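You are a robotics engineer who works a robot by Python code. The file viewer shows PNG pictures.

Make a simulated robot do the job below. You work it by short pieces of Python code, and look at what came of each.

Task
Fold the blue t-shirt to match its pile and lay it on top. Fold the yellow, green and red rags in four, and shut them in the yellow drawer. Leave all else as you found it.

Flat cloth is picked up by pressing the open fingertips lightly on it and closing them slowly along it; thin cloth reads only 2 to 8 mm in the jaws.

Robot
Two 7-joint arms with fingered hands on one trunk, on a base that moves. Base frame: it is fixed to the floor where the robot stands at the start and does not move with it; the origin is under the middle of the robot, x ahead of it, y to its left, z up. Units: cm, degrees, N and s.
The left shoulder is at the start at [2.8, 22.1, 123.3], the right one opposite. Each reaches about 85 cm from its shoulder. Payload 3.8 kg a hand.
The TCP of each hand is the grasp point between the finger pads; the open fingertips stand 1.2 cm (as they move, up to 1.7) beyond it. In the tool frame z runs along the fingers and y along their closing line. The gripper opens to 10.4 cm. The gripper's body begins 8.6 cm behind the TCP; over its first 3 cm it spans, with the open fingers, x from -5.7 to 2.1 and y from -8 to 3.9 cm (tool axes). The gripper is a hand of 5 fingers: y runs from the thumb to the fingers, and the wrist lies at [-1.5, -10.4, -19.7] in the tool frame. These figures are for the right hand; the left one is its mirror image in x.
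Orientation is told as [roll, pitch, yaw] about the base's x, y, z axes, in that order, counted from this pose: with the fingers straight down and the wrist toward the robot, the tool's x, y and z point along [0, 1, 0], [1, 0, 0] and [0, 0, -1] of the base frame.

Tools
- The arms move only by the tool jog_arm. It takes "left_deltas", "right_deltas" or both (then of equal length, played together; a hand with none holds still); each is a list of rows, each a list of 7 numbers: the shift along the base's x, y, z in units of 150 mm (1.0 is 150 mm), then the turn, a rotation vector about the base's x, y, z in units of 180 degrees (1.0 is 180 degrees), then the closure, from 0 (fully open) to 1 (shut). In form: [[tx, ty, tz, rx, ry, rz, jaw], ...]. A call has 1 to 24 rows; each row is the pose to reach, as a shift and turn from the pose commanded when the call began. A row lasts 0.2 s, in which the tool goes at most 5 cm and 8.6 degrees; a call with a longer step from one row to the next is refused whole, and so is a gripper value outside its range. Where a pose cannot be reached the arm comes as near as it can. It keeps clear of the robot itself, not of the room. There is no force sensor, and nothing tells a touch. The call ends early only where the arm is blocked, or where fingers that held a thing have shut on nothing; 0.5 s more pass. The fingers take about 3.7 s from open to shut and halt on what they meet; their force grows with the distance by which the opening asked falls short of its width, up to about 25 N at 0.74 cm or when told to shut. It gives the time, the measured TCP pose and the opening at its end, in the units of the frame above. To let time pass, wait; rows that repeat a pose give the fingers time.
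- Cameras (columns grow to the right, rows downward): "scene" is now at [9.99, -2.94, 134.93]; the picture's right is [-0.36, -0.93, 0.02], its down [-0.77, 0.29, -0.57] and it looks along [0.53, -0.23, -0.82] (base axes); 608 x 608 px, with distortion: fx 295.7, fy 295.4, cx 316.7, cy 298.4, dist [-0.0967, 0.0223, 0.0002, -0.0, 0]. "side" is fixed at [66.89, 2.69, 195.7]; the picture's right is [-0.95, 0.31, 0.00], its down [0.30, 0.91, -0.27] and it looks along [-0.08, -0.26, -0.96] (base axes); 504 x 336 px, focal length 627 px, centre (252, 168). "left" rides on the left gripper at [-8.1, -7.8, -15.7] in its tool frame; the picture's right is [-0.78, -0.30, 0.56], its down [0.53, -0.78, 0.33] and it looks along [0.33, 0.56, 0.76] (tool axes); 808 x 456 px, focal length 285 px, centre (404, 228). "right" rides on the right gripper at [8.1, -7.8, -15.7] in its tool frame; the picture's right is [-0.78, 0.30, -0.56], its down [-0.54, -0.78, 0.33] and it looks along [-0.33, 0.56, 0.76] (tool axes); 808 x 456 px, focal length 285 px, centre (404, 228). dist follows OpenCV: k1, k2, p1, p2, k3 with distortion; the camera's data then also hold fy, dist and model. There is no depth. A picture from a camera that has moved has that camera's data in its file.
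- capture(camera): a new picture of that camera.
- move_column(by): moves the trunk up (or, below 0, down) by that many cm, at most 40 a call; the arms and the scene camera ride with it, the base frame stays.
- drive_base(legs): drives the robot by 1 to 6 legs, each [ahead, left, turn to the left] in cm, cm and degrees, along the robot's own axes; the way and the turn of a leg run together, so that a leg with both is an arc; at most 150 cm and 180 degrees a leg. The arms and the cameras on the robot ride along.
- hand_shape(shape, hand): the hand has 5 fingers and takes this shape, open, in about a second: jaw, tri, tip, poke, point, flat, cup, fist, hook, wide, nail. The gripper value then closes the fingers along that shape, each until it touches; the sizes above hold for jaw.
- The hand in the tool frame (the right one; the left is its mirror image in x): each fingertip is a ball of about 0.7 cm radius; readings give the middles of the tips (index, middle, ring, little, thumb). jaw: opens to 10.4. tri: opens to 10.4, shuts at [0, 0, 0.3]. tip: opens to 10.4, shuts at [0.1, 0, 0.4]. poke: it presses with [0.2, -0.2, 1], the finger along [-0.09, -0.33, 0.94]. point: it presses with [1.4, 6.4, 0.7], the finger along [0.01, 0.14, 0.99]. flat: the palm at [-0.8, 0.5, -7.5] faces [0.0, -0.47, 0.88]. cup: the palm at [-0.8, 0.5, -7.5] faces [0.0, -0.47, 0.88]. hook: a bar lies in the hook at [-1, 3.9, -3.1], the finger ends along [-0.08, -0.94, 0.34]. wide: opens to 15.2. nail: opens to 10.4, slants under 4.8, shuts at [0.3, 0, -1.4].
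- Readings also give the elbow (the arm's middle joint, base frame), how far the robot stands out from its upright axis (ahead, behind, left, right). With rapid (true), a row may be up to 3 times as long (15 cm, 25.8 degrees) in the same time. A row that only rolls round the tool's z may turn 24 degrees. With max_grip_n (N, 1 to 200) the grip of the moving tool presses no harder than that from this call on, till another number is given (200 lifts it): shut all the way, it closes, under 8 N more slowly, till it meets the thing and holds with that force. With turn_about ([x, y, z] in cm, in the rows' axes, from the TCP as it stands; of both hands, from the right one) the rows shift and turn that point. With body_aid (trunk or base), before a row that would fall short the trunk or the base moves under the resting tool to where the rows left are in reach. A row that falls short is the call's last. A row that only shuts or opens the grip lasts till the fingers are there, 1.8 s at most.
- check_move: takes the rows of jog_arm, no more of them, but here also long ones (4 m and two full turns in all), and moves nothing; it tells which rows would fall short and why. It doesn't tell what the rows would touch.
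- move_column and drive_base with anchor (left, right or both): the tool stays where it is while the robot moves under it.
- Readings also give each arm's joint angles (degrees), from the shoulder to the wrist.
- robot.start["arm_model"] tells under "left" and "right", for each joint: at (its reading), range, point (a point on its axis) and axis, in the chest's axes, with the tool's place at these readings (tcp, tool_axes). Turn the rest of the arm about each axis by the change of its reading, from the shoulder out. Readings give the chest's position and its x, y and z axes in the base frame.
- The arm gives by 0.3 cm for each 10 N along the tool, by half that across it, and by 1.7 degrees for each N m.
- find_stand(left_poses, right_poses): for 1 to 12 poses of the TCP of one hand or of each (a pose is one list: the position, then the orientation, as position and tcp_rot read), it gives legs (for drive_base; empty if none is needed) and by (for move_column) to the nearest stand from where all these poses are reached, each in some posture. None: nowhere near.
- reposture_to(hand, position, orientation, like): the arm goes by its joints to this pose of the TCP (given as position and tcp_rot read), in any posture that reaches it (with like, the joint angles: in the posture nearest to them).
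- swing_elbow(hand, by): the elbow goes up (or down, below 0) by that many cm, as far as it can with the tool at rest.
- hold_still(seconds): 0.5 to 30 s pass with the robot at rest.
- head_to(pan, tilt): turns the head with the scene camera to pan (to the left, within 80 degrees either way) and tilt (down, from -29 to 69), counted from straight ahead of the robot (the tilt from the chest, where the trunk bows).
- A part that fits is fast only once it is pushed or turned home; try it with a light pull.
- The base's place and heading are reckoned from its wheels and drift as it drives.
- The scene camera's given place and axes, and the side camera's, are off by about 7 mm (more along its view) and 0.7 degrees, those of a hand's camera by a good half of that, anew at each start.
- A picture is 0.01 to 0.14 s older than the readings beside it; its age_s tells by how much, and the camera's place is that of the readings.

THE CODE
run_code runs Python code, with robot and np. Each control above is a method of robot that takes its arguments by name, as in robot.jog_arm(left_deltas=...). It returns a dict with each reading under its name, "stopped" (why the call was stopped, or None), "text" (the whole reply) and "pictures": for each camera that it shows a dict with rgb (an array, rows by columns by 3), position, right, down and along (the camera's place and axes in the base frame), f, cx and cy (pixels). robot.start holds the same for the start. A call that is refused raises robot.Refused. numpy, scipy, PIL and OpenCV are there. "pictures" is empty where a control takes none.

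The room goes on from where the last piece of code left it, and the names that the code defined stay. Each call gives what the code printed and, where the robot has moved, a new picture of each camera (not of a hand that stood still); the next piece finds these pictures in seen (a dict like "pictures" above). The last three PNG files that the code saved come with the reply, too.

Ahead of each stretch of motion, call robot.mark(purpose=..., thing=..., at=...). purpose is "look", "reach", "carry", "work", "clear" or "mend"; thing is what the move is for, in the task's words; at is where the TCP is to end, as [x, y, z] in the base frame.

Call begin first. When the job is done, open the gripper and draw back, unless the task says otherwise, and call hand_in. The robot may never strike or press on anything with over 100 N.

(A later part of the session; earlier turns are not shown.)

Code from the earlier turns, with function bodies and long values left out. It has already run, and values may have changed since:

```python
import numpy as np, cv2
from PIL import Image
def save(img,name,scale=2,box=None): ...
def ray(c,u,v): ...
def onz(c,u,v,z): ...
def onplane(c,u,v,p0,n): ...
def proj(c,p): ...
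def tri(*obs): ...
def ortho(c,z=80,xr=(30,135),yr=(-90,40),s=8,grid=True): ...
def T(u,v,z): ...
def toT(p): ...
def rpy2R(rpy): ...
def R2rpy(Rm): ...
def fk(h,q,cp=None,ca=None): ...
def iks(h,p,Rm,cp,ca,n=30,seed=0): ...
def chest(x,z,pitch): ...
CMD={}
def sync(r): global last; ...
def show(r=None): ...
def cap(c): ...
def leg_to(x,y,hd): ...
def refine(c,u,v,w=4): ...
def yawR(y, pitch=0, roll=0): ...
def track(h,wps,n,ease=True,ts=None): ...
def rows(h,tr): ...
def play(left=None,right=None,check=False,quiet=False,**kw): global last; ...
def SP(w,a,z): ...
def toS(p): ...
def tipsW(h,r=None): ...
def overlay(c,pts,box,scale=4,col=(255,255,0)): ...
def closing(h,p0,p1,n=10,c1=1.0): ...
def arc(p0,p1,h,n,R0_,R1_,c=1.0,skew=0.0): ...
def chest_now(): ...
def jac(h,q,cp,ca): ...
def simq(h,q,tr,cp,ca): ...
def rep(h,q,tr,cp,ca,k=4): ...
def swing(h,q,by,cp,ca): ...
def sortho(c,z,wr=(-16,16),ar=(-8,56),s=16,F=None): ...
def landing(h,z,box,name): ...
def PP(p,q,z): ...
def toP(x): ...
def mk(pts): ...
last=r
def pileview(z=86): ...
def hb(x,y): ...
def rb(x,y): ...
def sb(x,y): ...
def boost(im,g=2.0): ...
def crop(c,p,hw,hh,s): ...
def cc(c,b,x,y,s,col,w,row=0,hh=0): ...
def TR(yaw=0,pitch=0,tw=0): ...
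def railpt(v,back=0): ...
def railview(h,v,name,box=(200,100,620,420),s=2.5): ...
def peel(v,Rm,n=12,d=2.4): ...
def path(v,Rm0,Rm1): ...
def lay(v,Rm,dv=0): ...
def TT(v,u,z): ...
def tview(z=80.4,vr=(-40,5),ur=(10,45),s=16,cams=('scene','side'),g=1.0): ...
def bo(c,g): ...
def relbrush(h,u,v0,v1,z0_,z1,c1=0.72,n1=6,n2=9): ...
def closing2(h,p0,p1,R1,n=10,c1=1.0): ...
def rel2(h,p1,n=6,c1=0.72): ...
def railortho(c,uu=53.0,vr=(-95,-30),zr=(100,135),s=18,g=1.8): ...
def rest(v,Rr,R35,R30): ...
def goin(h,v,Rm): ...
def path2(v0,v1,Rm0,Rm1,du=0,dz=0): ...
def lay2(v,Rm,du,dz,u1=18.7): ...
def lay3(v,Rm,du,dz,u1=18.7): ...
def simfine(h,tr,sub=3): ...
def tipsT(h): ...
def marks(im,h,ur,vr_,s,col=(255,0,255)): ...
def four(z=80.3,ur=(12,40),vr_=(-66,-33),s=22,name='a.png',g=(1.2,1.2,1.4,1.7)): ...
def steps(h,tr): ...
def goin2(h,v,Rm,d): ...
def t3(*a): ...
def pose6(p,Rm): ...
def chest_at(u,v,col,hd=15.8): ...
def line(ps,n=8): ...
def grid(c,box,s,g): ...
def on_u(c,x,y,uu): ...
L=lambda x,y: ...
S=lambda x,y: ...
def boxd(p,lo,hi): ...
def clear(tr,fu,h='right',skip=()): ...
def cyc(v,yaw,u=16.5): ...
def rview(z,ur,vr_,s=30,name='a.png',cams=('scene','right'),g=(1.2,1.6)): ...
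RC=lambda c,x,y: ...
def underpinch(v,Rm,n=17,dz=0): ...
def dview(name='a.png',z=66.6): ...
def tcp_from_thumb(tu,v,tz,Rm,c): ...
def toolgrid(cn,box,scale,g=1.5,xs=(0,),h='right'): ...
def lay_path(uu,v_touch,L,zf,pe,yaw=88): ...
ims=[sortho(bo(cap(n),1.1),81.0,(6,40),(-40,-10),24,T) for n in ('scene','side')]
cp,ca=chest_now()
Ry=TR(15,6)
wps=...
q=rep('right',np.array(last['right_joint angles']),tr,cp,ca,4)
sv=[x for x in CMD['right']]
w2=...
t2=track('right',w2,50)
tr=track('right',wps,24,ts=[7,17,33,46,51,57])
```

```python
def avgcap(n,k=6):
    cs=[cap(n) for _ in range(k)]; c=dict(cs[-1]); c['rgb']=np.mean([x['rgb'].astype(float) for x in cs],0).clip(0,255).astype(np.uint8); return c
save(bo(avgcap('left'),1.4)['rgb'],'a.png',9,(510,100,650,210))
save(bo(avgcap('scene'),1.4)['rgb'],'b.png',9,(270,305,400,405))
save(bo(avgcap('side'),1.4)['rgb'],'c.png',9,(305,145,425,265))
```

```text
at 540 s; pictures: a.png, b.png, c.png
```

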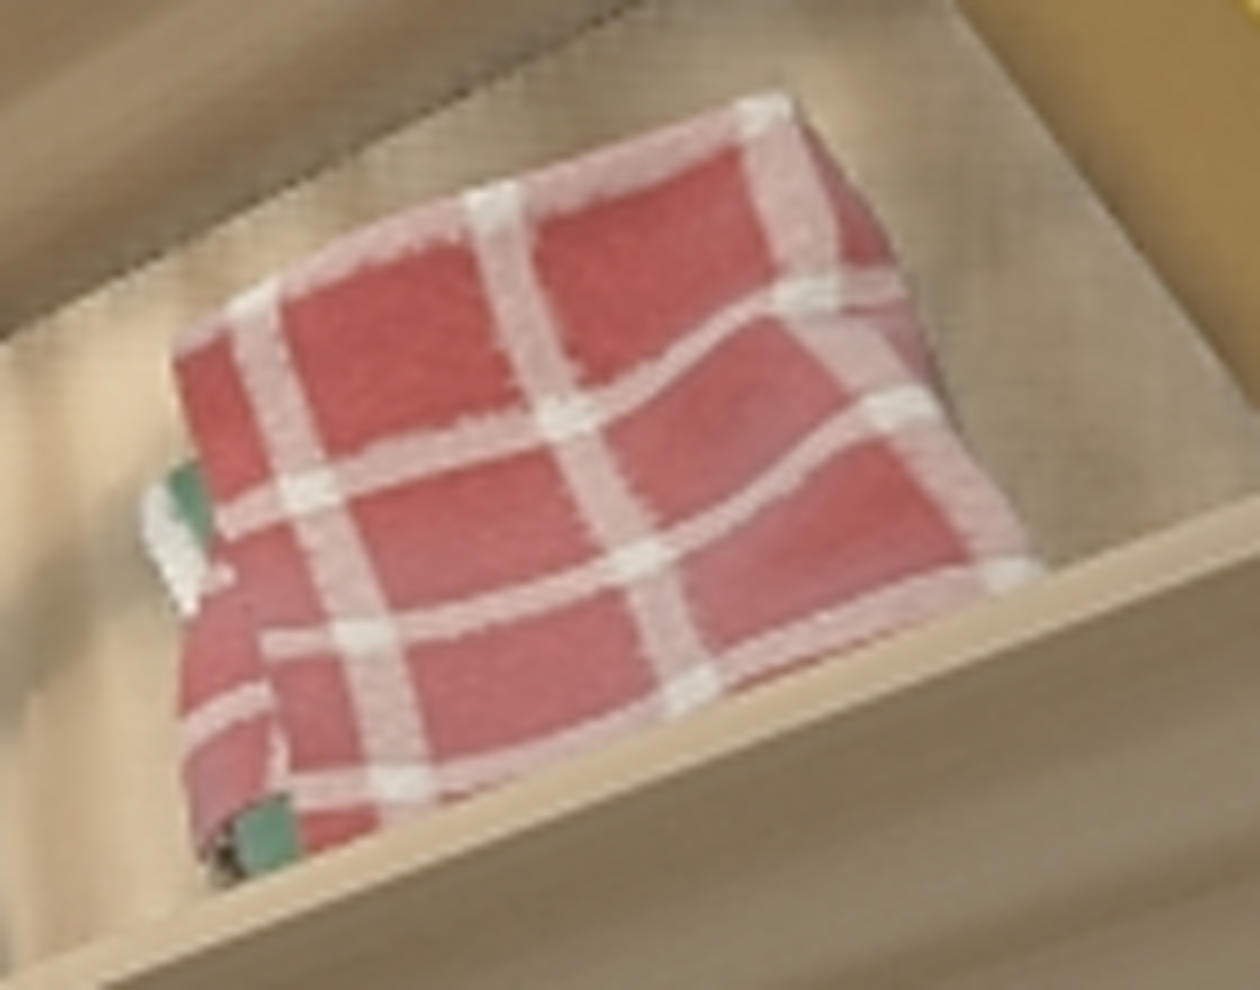

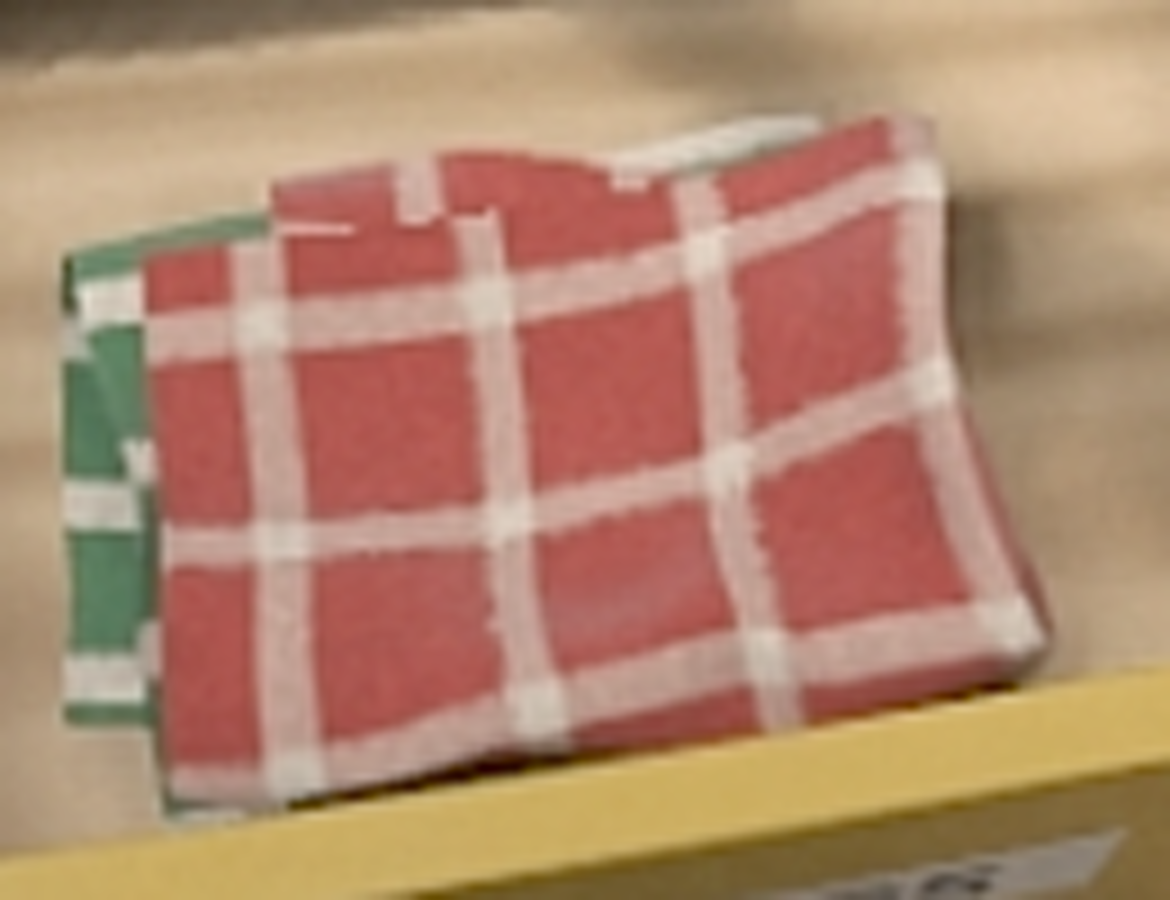

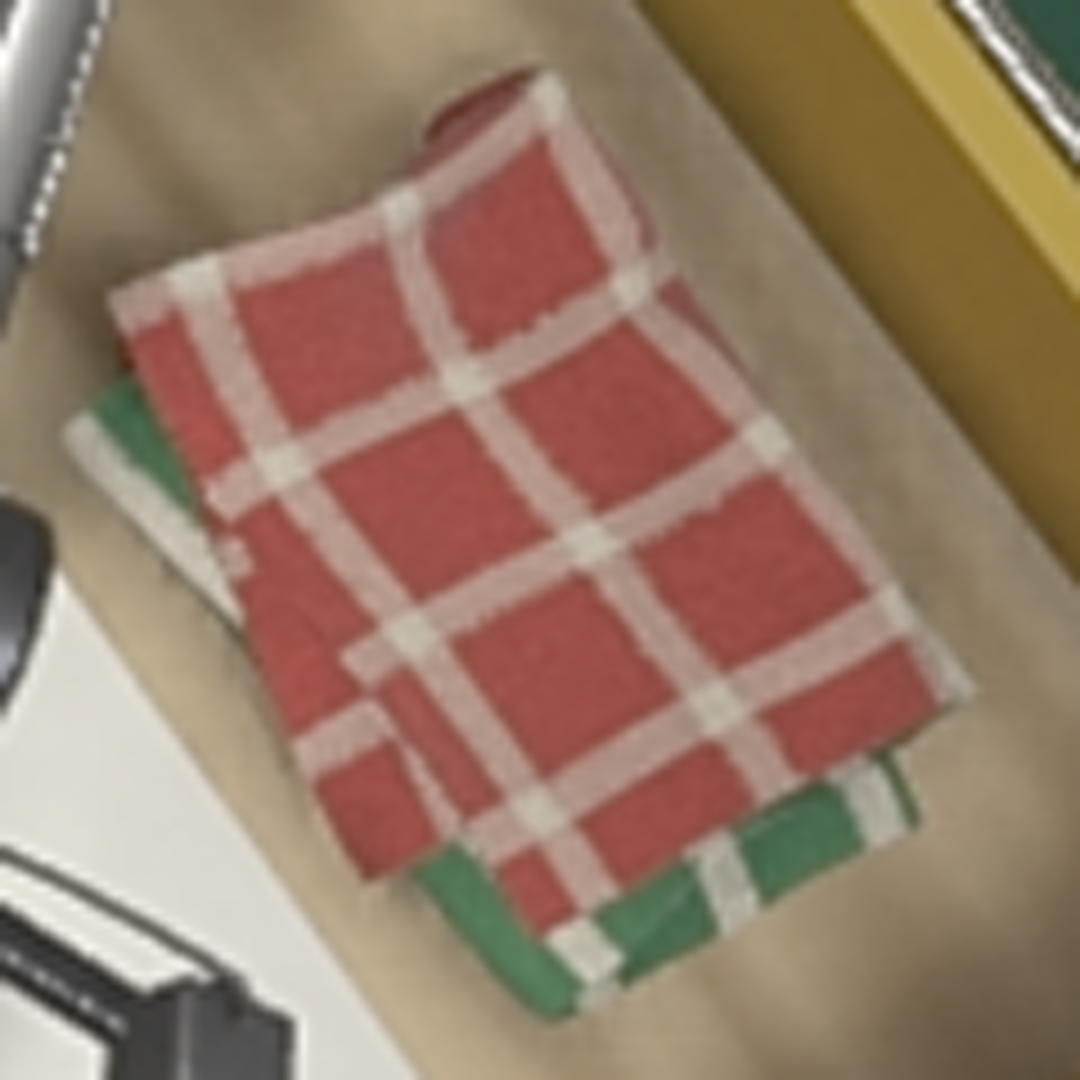

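```python
wps=[(T(15.7,-26.25,81.48),Ry,0.25),(T(2.5,-26.3,81.5),TR(5,6),0.25)]
tr=track('right',wps[:1],2,ease=False); 
sv=[x for x in CMD['right']]; CMD['right']=[wps[0][0],Ry,0.25]; tr+=track('right',wps[1:],13); CMD['right']=sv
print(steps('right',tr))
robot.mark(purpose='work',thing='yellow rag',at=wps[-1][0].tolist())
r=play(right=tr)
print(tipsT('right'))
save(bo(cap('right'),1.2)['rgb'],'a.png',3.0,(220,100,550,400))
rview(81.0,(-6,24),(-40,-12),26,'b.png',cams=('scene','side'),g=(1.1,1.1))
save(bo(cap('left'),1.1)['rgb'],'c.png',7,(380,110,520,240))
```

```text
(np.float64(1.27), np.float64(0.96))
stopped: None t 543.9 base [-8.8, -19.22, 15.5] out [66.0, 37.0, 56.0, 46.0] chest [-4.8, -18.28, 106.72] pitch 14.4 trunk [-14.6, 31.0]
  left p [35.76, 21.45, 92.76] T [-1.9 11.  92.8] rot [-0.2, -22.2, -56.3] w 4.12 q [89, 76, -70, 92, -41, 66, 114] elbT [-38.  34. 104.]
  right p [50.14, -13.26, 81.71] T [  2.5 -26.3  81.7] rot [0.3, 5.8, 21.0] w 7.76 q [103, 42, -93, 103, 61, -69, 62] elbT [-24. -56. 105.]
  err right [-0.03 -0.03  0.21] tips [[0.56, 4.62, 0.24], [-1.06, 4.55, 0.37], [-2.67, 4.63, -0.06], [-4.22, 4.64, -1.42], [-0.11, -4.65, 0.31]]
[[6.97, -25.35, 81.01], [7.03, -26.97, 80.88], [7.3, -28.57, 81.29], [7.59, -30.1, 82.63], [-2.16, -26.86, 81.87]]
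at 544 s; pictures: scene, right, side, a.png, b.png, c.png
```

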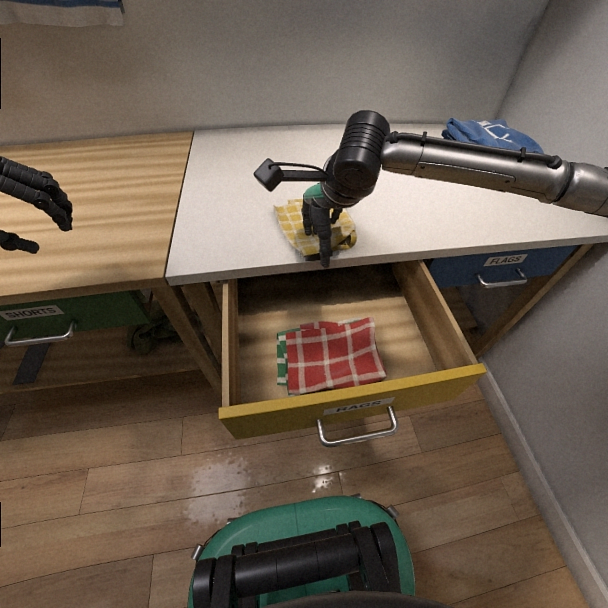

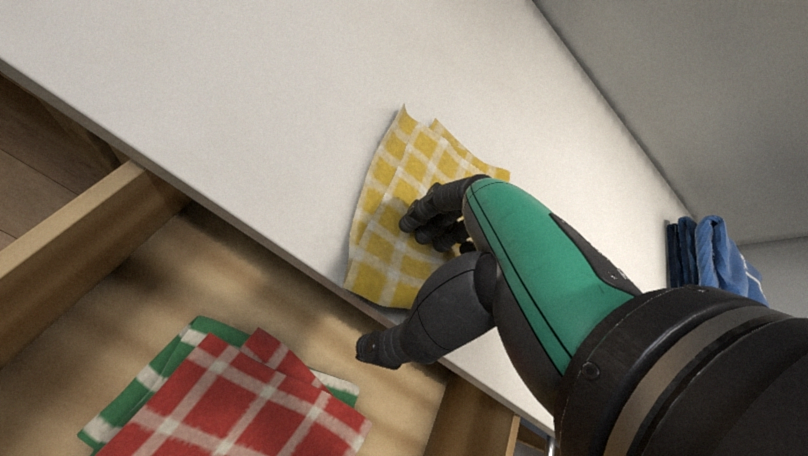

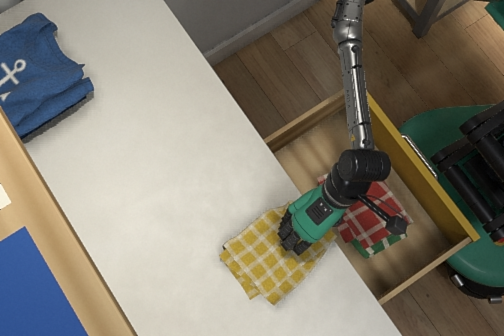

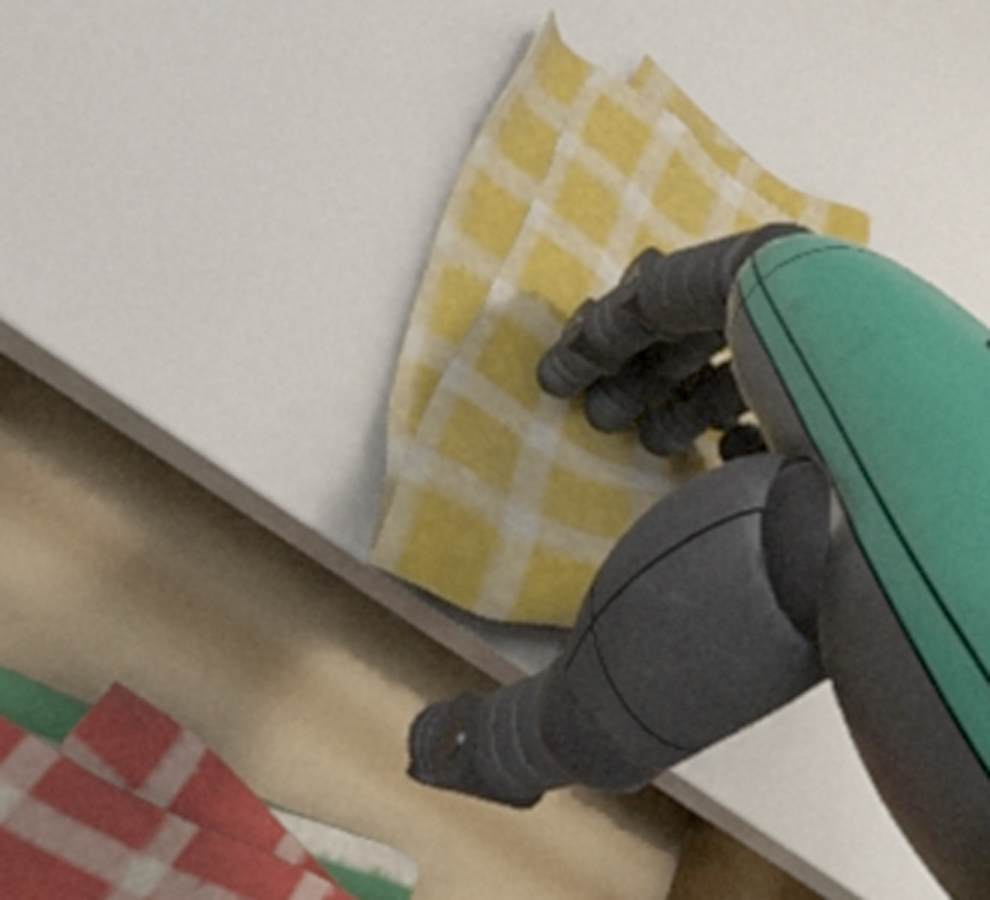

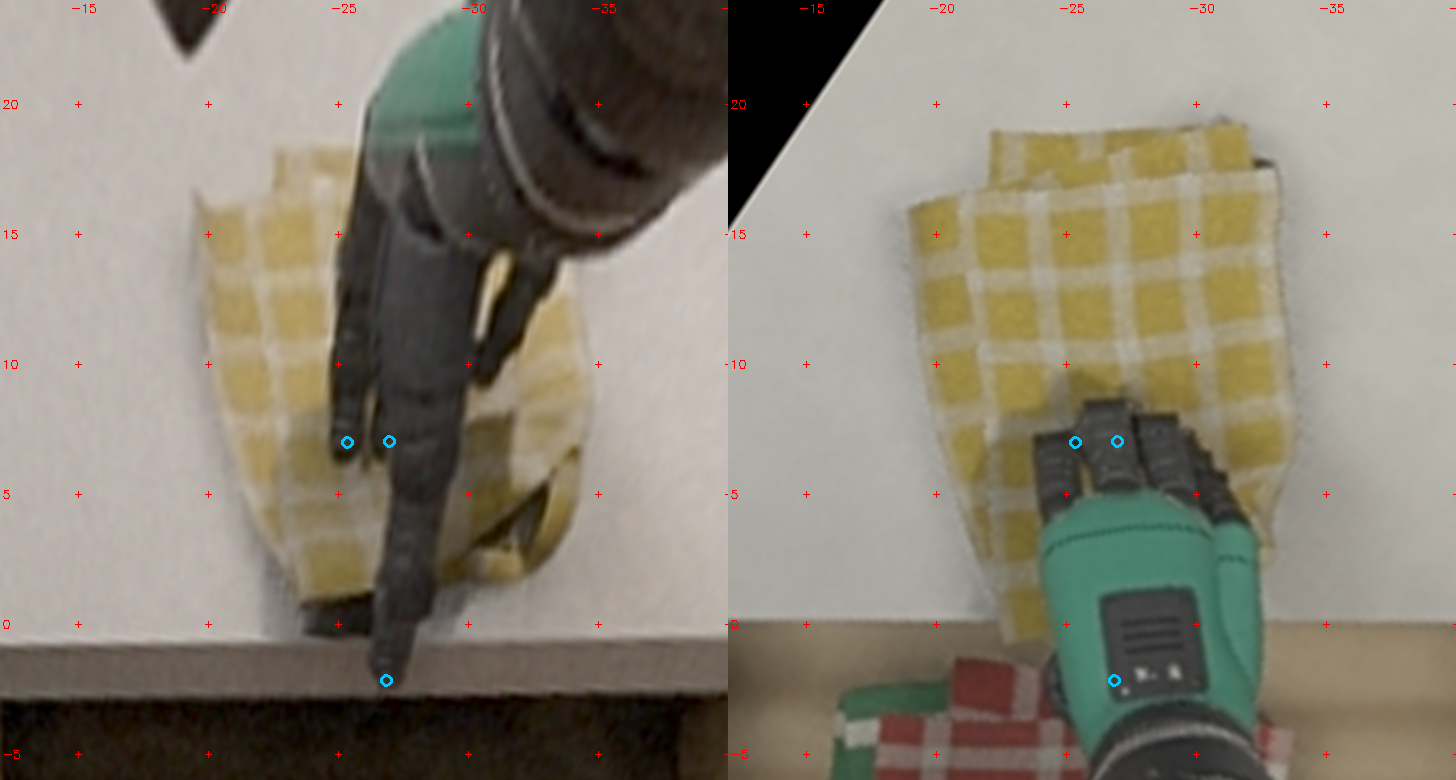

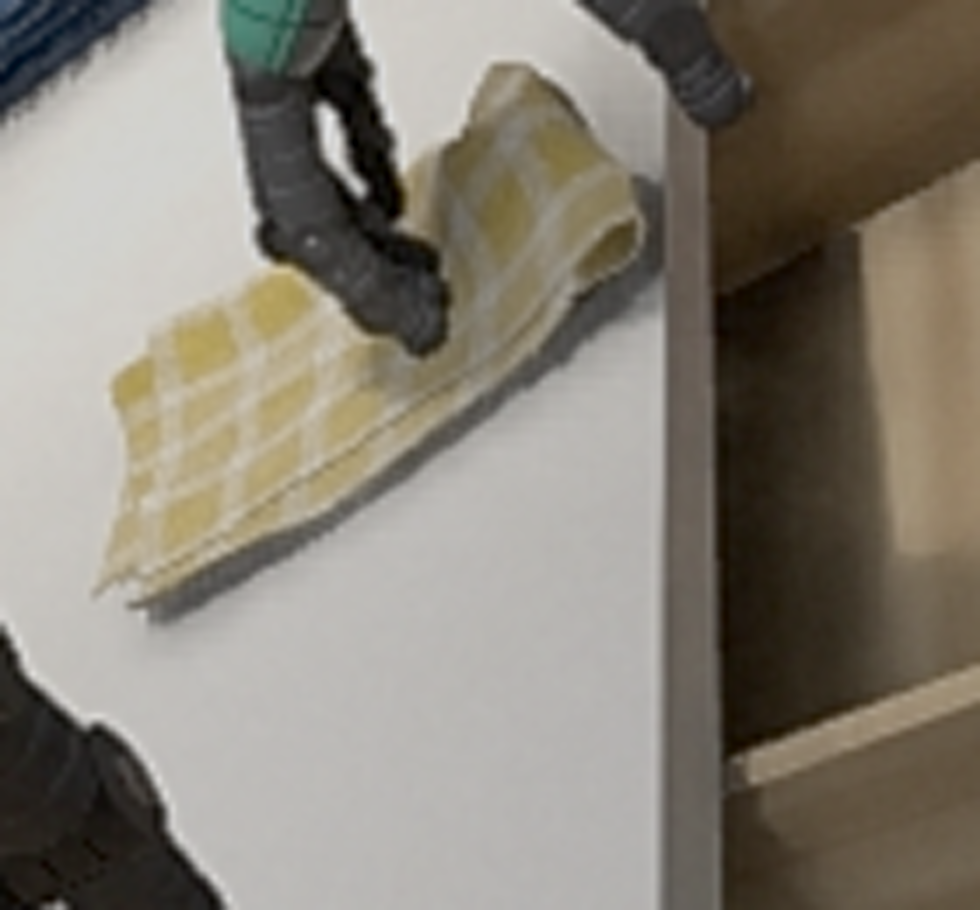

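```python
def tcp_from_mid(fu,v,fz,Rm,c):
    s=5.9-5.2*c
    return T(fu,v,fz)-Rm@np.array([-1.1,s,0.37])
Ry2=TR(2,6)
sv=[x for x in CMD['right']]
w1=[(T(-3.25,-26.3,81.5),Ry2,0.25)]
tr=track('right',w1,7)
CMD['right']=[w1[0][0],Ry2,0.25]
f=toT(w1[0][0]+Ry2@np.array([-1.1,4.6,0.37])); print(f)
vy_=-27.5
w2=[(tcp_from_mid(f[0],f[1],f[2]+0.35,TR(2,-12),0.25),TR(2,-12),0.25),(tcp_from_mid(f[0]+0.1,f[1]-0.1,f[2]+0.9,TR(2,-30),0.25),TR(2,-30),0.25),
    (tcp_from_thumb(-4.0,vy_+0.4,76.4,TR(2,-42),0.25),TR(2,-42),0.25),(tcp_from_thumb(-1.4,vy_,76.7,TR(2,-49),0.28),TR(2,-49),0.28)]
t2=track('right',w2,13,ts=[18,36,50,60]); CMD['right']=sv
tr+=t2
print(steps('right',tr)); print([c for c in clear(tr,-21.9,skip=('top',))][-6:])
for p,Rm,c in t2:
    s=6-5.3*c; print(toT(p+Rm@np.array([0,-s,0.3])).round(1), toT(p+Rm@np.array([-1.1,s,0.37])).round(1))
```

```text
[  1.32 -27.24  80.65]
(np.float64(1.02), np.float64(5.76))
[(np.float64(8.6), 'front', 11), (np.float64(7.1), 'front', 11), (np.float64(5.6), 'front', 11), (np.float64(4.6), 'front', 11), (np.float64(3.9), 'front', 11), (np.float64(3.4), 'front', 11)]
[ -7.9 -26.5  81.3] [  1.4 -27.2  80.7]
[ -7.9 -26.5  80.7] [  1.4 -27.2  80.7]
[ -7.9 -26.5  80.1] [  1.4 -27.2  80.8]
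[ -7.8 -26.5  79.4] [  1.4 -27.2  81. ]
[ -7.7 -26.5  78.7] [  1.4 -27.2  81.1]
[ -7.4 -26.5  77.9] [  1.4 -27.3  81.2]
[ -7.  -26.5  77.2] [  1.4 -27.3  81.4]
[ -6.4 -26.6  76.8] [  1.6 -27.4  81.8]
[ -5.4 -26.8  76.6] [  2.2 -27.6  82.1]
[ -4.2 -27.1  76.4] [  2.9 -27.9  82.5]
[ -3.2 -27.2  76.4] [  3.5 -28.1  82.8]
[ -2.2 -27.4  76.6] [  4.1 -28.3  83.2]
[ -1.4 -27.5  76.7] [  4.6 -28.4  83.5]
at 544 s; pictures: none, as the robot has not moved
```

```python
robot.mark(purpose='reach',thing='yellow rag',at=tr[-1][0].tolist())
r=play(right=tr)
print(tipsT('right'))
Image.fromarray(toolgrid('right',(280,180,500,410),4.5,1.8)).save('a.png')
save(bo(cap('left'),1.2)['rgb'],'b.png',7,(430,90,570,220))
rview(81.0,(-8,16),(-40,-14),26,'c.png',cams=('scene','side'),g=(1.1,1.1))
```

```text
stopped: None t 548.6 base [-8.8, -19.22, 15.5] out [61.0, 37.0, 56.0, 50.0] chest [-4.78, -18.28, 106.71] pitch 14.4 trunk [-14.6, 31.0]
  left p [35.77, 21.45, 92.76] T [-1.9 11.  92.8] rot [-0.2, -22.2, -56.3] w 4.12 q [89, 76, -70, 92, -41, 66, 114] elbT [-38.  34. 104.]
  right p [49.25, -14.65, 80.35] T [  1.2 -27.4  80.4] rot [-0.5, -48.8, 18.5] w 7.64 q [88, 50, -111, 122, -29, -77, 110] elbT [-28. -59.  99.]
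  err right [-0.1  -0.04  0.04] tips [[0.59, 4.4, 0.41], [-1.06, 4.55, 0.37], [-2.71, 4.46, -0.06], [-4.22, 4.64, -1.42], [0.02, -4.44, 0.31]]
[[4.41, -26.68, 83.39], [4.55, -28.33, 83.54], [4.23, -29.99, 83.76], [3.39, -31.53, 84.8], [-1.46, -27.53, 76.8]]
at 549 s; pictures: scene, right, side, a.png, b.png, c.png
```

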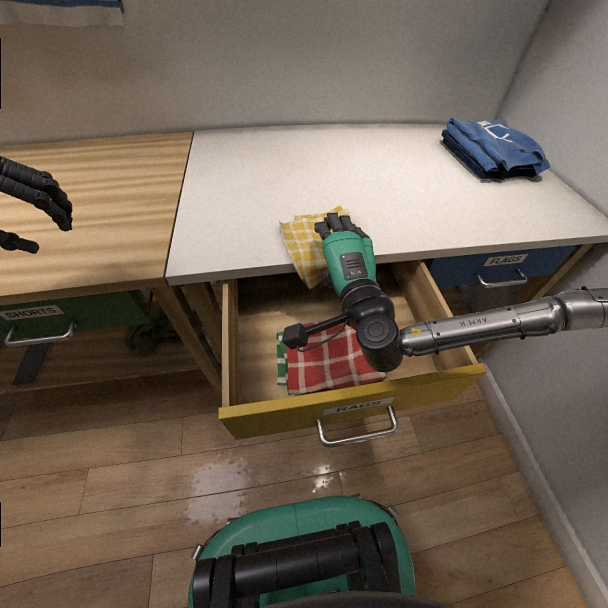

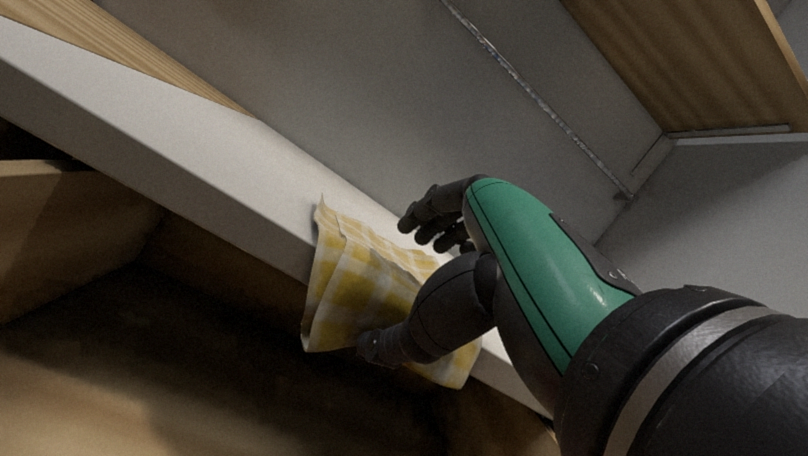

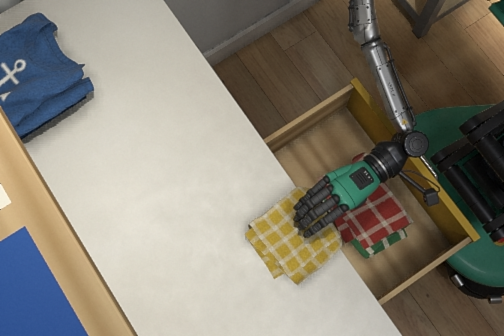

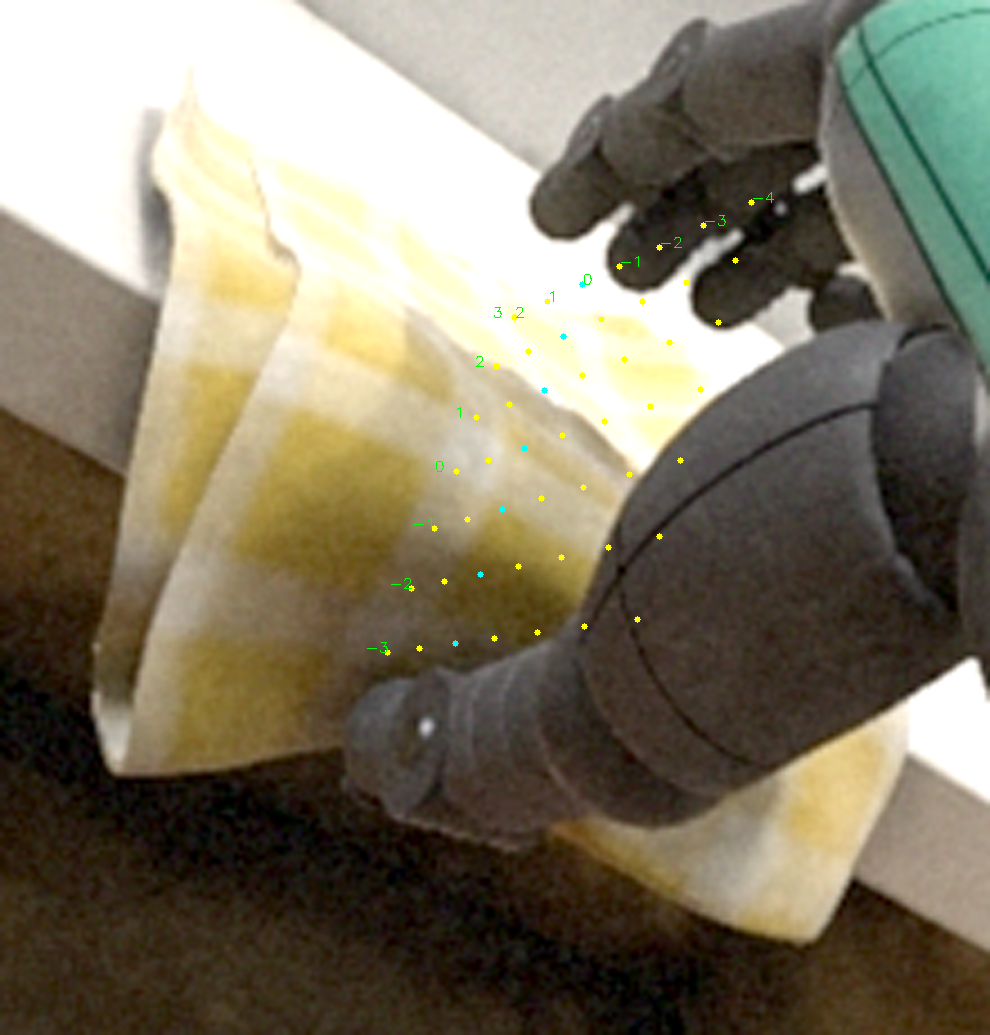

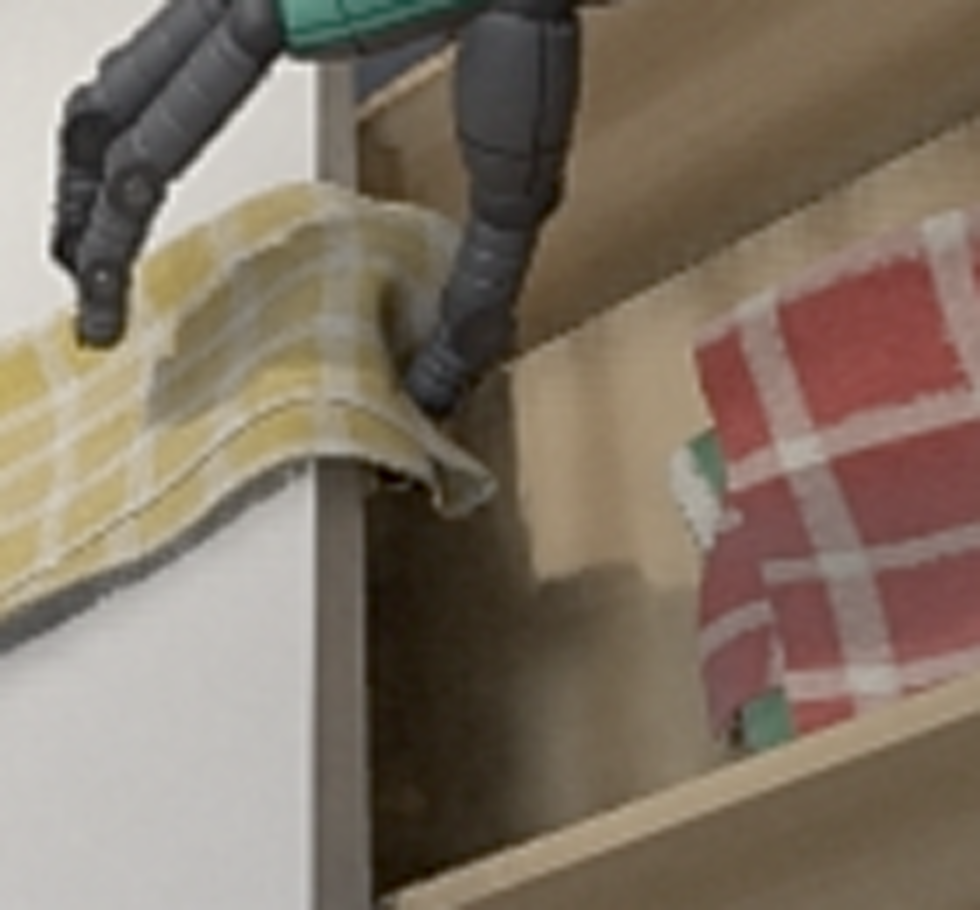

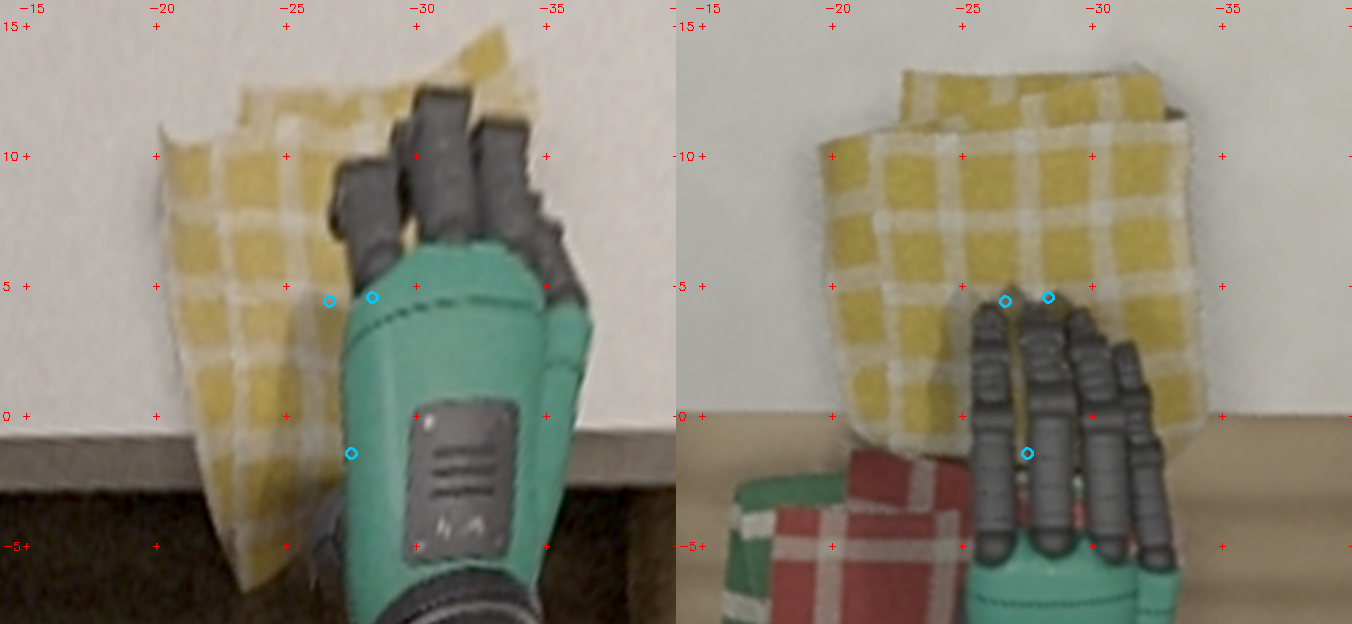

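```python
def vplane(c,v,ur=(-12,10),zr=(70,90),s=40,du=0,dz=0):
    us=np.arange(ur[1],ur[0],-1/s); zs=np.arange(zr[1],zr[0],-1/s)
    Zz,Uu=np.meshgrid(zs,us,indexing='ij'); o=T(0,v,0); e=T(1,v,0)-o
    pts=(o+(Uu[...,None]+du)*e+(Zz[...,None]+dz)*np.array([0,0,1.])).reshape(-1,3)
    uv=proj(c,pts).reshape(Uu.shape+(2,)).astype(np.float32)
    im=cv2.remap(np.ascontiguousarray(c['rgb']),uv[...,0],uv[...,1],cv2.INTER_CUBIC)
    for z in range(zr[0],zr[1]+1,2):
        cv2.putText(im,str(z),(2,int((zr[1]-z)*s)+4),0,0.45,(255,0,0),1)
        for u in range(ur[0],ur[1]+1,2): cv2.drawMarker(im,(int((ur[1]-u)*s),int((zr[1]-z)*s)),(255,0,0),cv2.MARKER_CROSS,6,1)
    for u in range(ur[0],ur[1]+1,2): cv2.putText(im,str(u),(int((ur[1]-u)*s)-8,12),0,0.45,(255,0,0),1)
    for p in [tipsT('right')[i] for i in (0,4)]:
        cv2.circle(im,(int((ur[1]-p[0])*s),int((zr[1]-p[2])*s)),int(0.7*s),(0,200,255),1)
    return im
cl=bo(avgcap('left'),1.5)
Image.fromarray(vplane(cl,-27.5)).save('a.png')
cr=cap('right'); cs=cap('scene')
p,e=tri((cl,430+492/7,90+490/7),RC(cr,280+118/4.5,180+770/4.5)); print('top left corner',toT(p).round(1),e)
print([ (j['range']) for j in robot.start['arm_model']['right']['joints']] if 'joints' in robot.start['arm_model']['right'] else robot.start['arm_model']['right'].keys())
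```

```text
top left corner [ -2.4 -24.3  75.7] [0.22, 0.22]
dict_keys(['at', 'range', 'point', 'axis', 'slides', 'tcp', 'tool_axes'])
at 549 s; pictures: a.png
```

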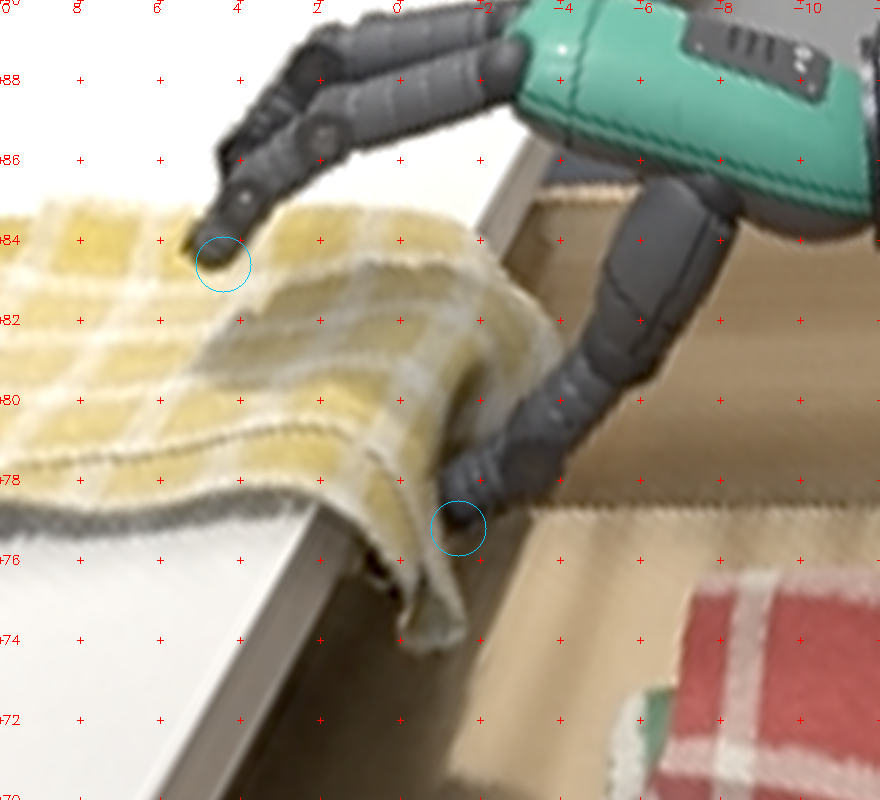

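```python
fv=-28.4
wps=[(tcp_from_thumb(-3.4,vy_,76.7,TR(2,-44),0.28),TR(2,-44),0.28),(tcp_from_mid(1.5,fv,81.7,TR(2,-36),0.28),TR(2,-36),0.28),(tcp_from_mid(1.3,fv,80.65,TR(2,-35),0.28),TR(2,-35),0.28)]
tr=track('right',wps,8)
print(steps('right',tr)); print([c for c in clear(tr,-21.9,skip=('top',))][-4:])
robot.mark(purpose='mend',thing='yellow rag',at=wps[-1][0].tolist())
r=play(right=tr)
print(tipsT('right'))
Image.fromarray(toolgrid('right',(280,180,500,410),4.5,1.3)).save('a.png')
Image.fromarray(vplane(bo(avgcap('left'),1.3),-27.5,dz=0.7)).save('b.png')
rview(81.0,(-8,16),(-40,-14),26,'c.png',cams=('scene','side'),g=(1.1,1.1))
```

```text
(np.float64(0.82), np.float64(2.27))
[(np.float64(6.3), 'front', 11), (np.float64(6.9), 'front', 11), (np.float64(7.0), 'front', 11), (np.float64(6.5), 'front', 11)]
stopped: None t 550.6 base [-8.8, -19.22, 15.6] out [60.0, 37.0, 56.0, 50.0] chest [-4.79, -18.29, 106.73] pitch 14.4 trunk [-14.6, 31.0]
  left p [35.77, 21.45, 92.76] T [-1.9 11.  92.8] rot [-0.2, -22.2, -56.3] w 4.12 q [89, 76, -70, 92, -41, 66, 114] elbT [-38.  34. 104.]
  right p [45.53, -15.77, 78.52] T [ -2.7 -27.5  78.5] rot [0.1, -35.1, 18.0] w 7.68 q [89, 53, -109, 130, -13, -76, 104] elbT [-29. -60. 100.]
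  err right [-0.05 -0.07  0.12] tips [[0.61, 4.47, 0.36], [-1.06, 4.55, 0.37], [-2.71, 4.46, -0.06], [-4.22, 4.64, -1.42], [0.02, -4.44, 0.31]]
[[1.18, -26.73, 80.8], [1.32, -28.39, 80.83], [1.06, -30.06, 81.13], [0.49, -31.59, 82.34], [-6.11, -27.6, 75.71]]
at 551 s; pictures: scene, right, side, a.png, b.png, c.png
```

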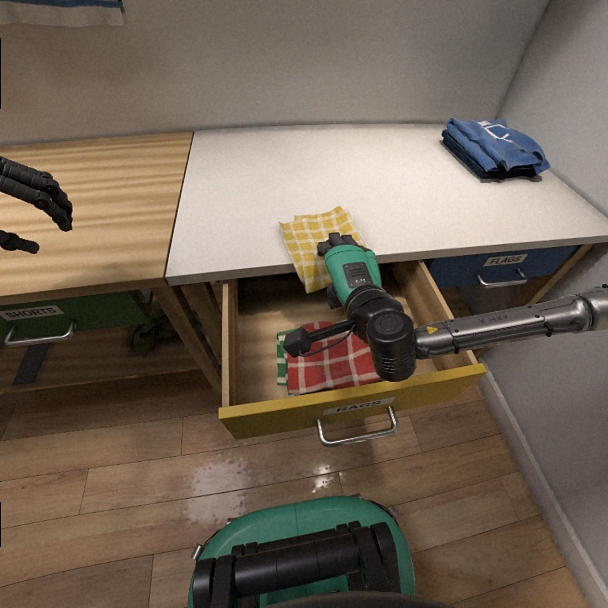

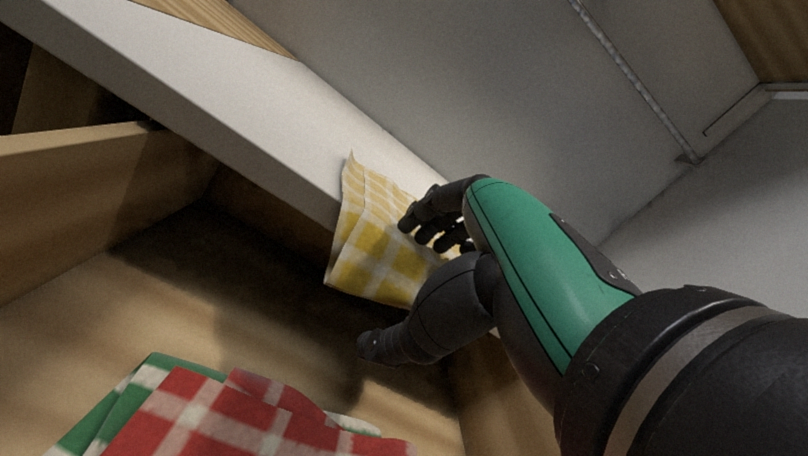

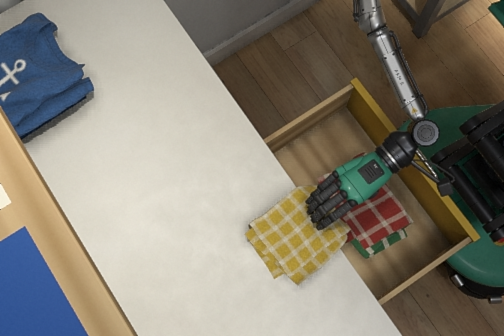

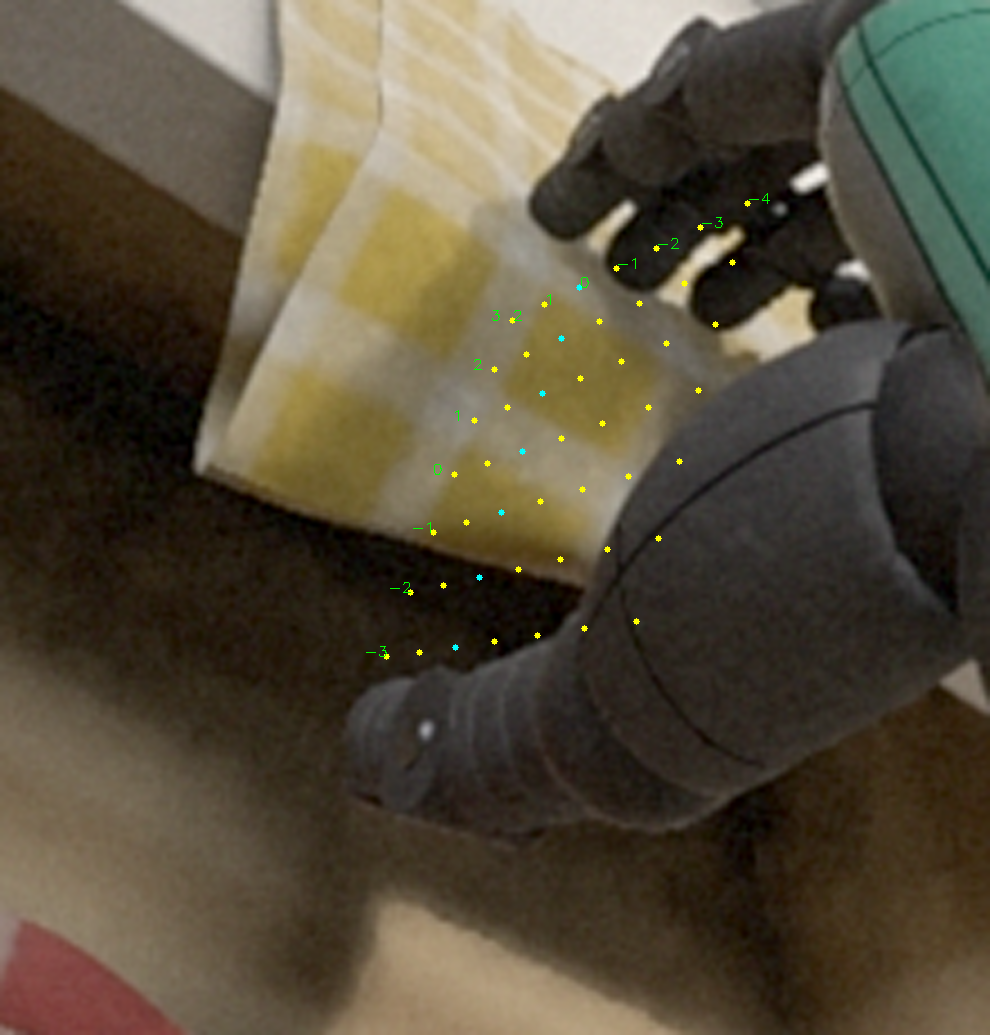

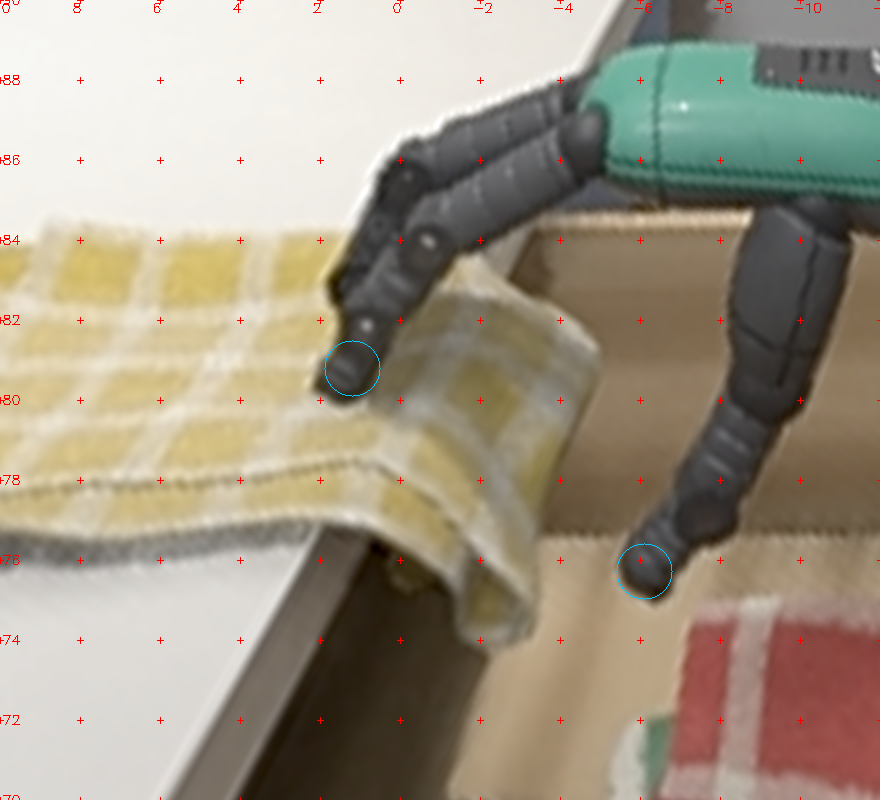

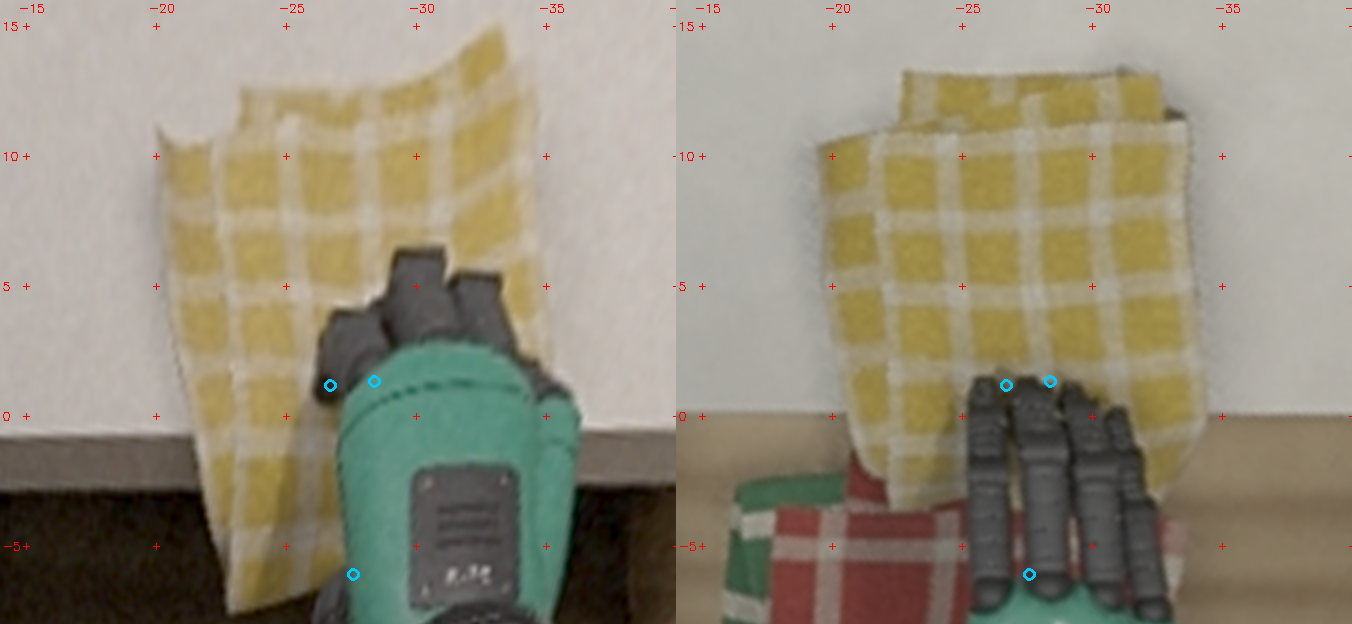

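```python
wps=[(tcp_from_mid(2.45,fv,80.62,TR(2,-39),0.36),TR(2,-39),0.36)]
tr=track('right',wps,5)
robot.mark(purpose='mend',thing='yellow rag',at=wps[-1][0].tolist())
r=play(right=tr)
print(tipsT('right'))
Image.fromarray(toolgrid('right',(280,180,500,410),4.5,1.5)).save('a.png')
Image.fromarray(vplane(bo(avgcap('left'),1.3),-27.5,dz=0.7)).save('b.png')
rview(81.0,(-8,16),(-40,-14),26,'c.png',cams=('scene','side'),g=(1.1,1.1))
```

```text
stopped: None t 553.0 base [-8.8, -19.22, 15.6] out [60.0, 37.0, 56.0, 50.0] chest [-4.79, -18.29, 106.72] pitch 14.4 trunk [-14.6, 31.0]
  left p [35.76, 21.45, 92.76] T [-1.9 11.  92.8] rot [-0.2, -22.2, -56.3] w 4.12 q [89, 76, -70, 92, -41, 66, 114] elbT [-38.  34. 104.]
  right p [47.05, -15.3, 78.53] T [ -1.1 -27.4  78.5] rot [0.1, -38.9, 18.0] w 6.8 q [88, 52, -109, 127, -18, -75, 106] elbT [-29. -60.  99.]
  err right [-0.1  -0.06  0.16] tips [[0.62, 4.0, 0.47], [-1.05, 4.09, 0.32], [-2.71, 4.05, 0.01], [-4.23, 4.27, -1.38], [-0.04, -4.04, 0.28]]
[[2.32, -26.7, 80.68], [2.36, -28.37, 80.85], [2.2, -30.03, 81.06], [1.56, -31.58, 82.28], [-4.03, -27.6, 75.78]]
at 553 s; pictures: scene, right, side, a.png, b.png, c.png
```

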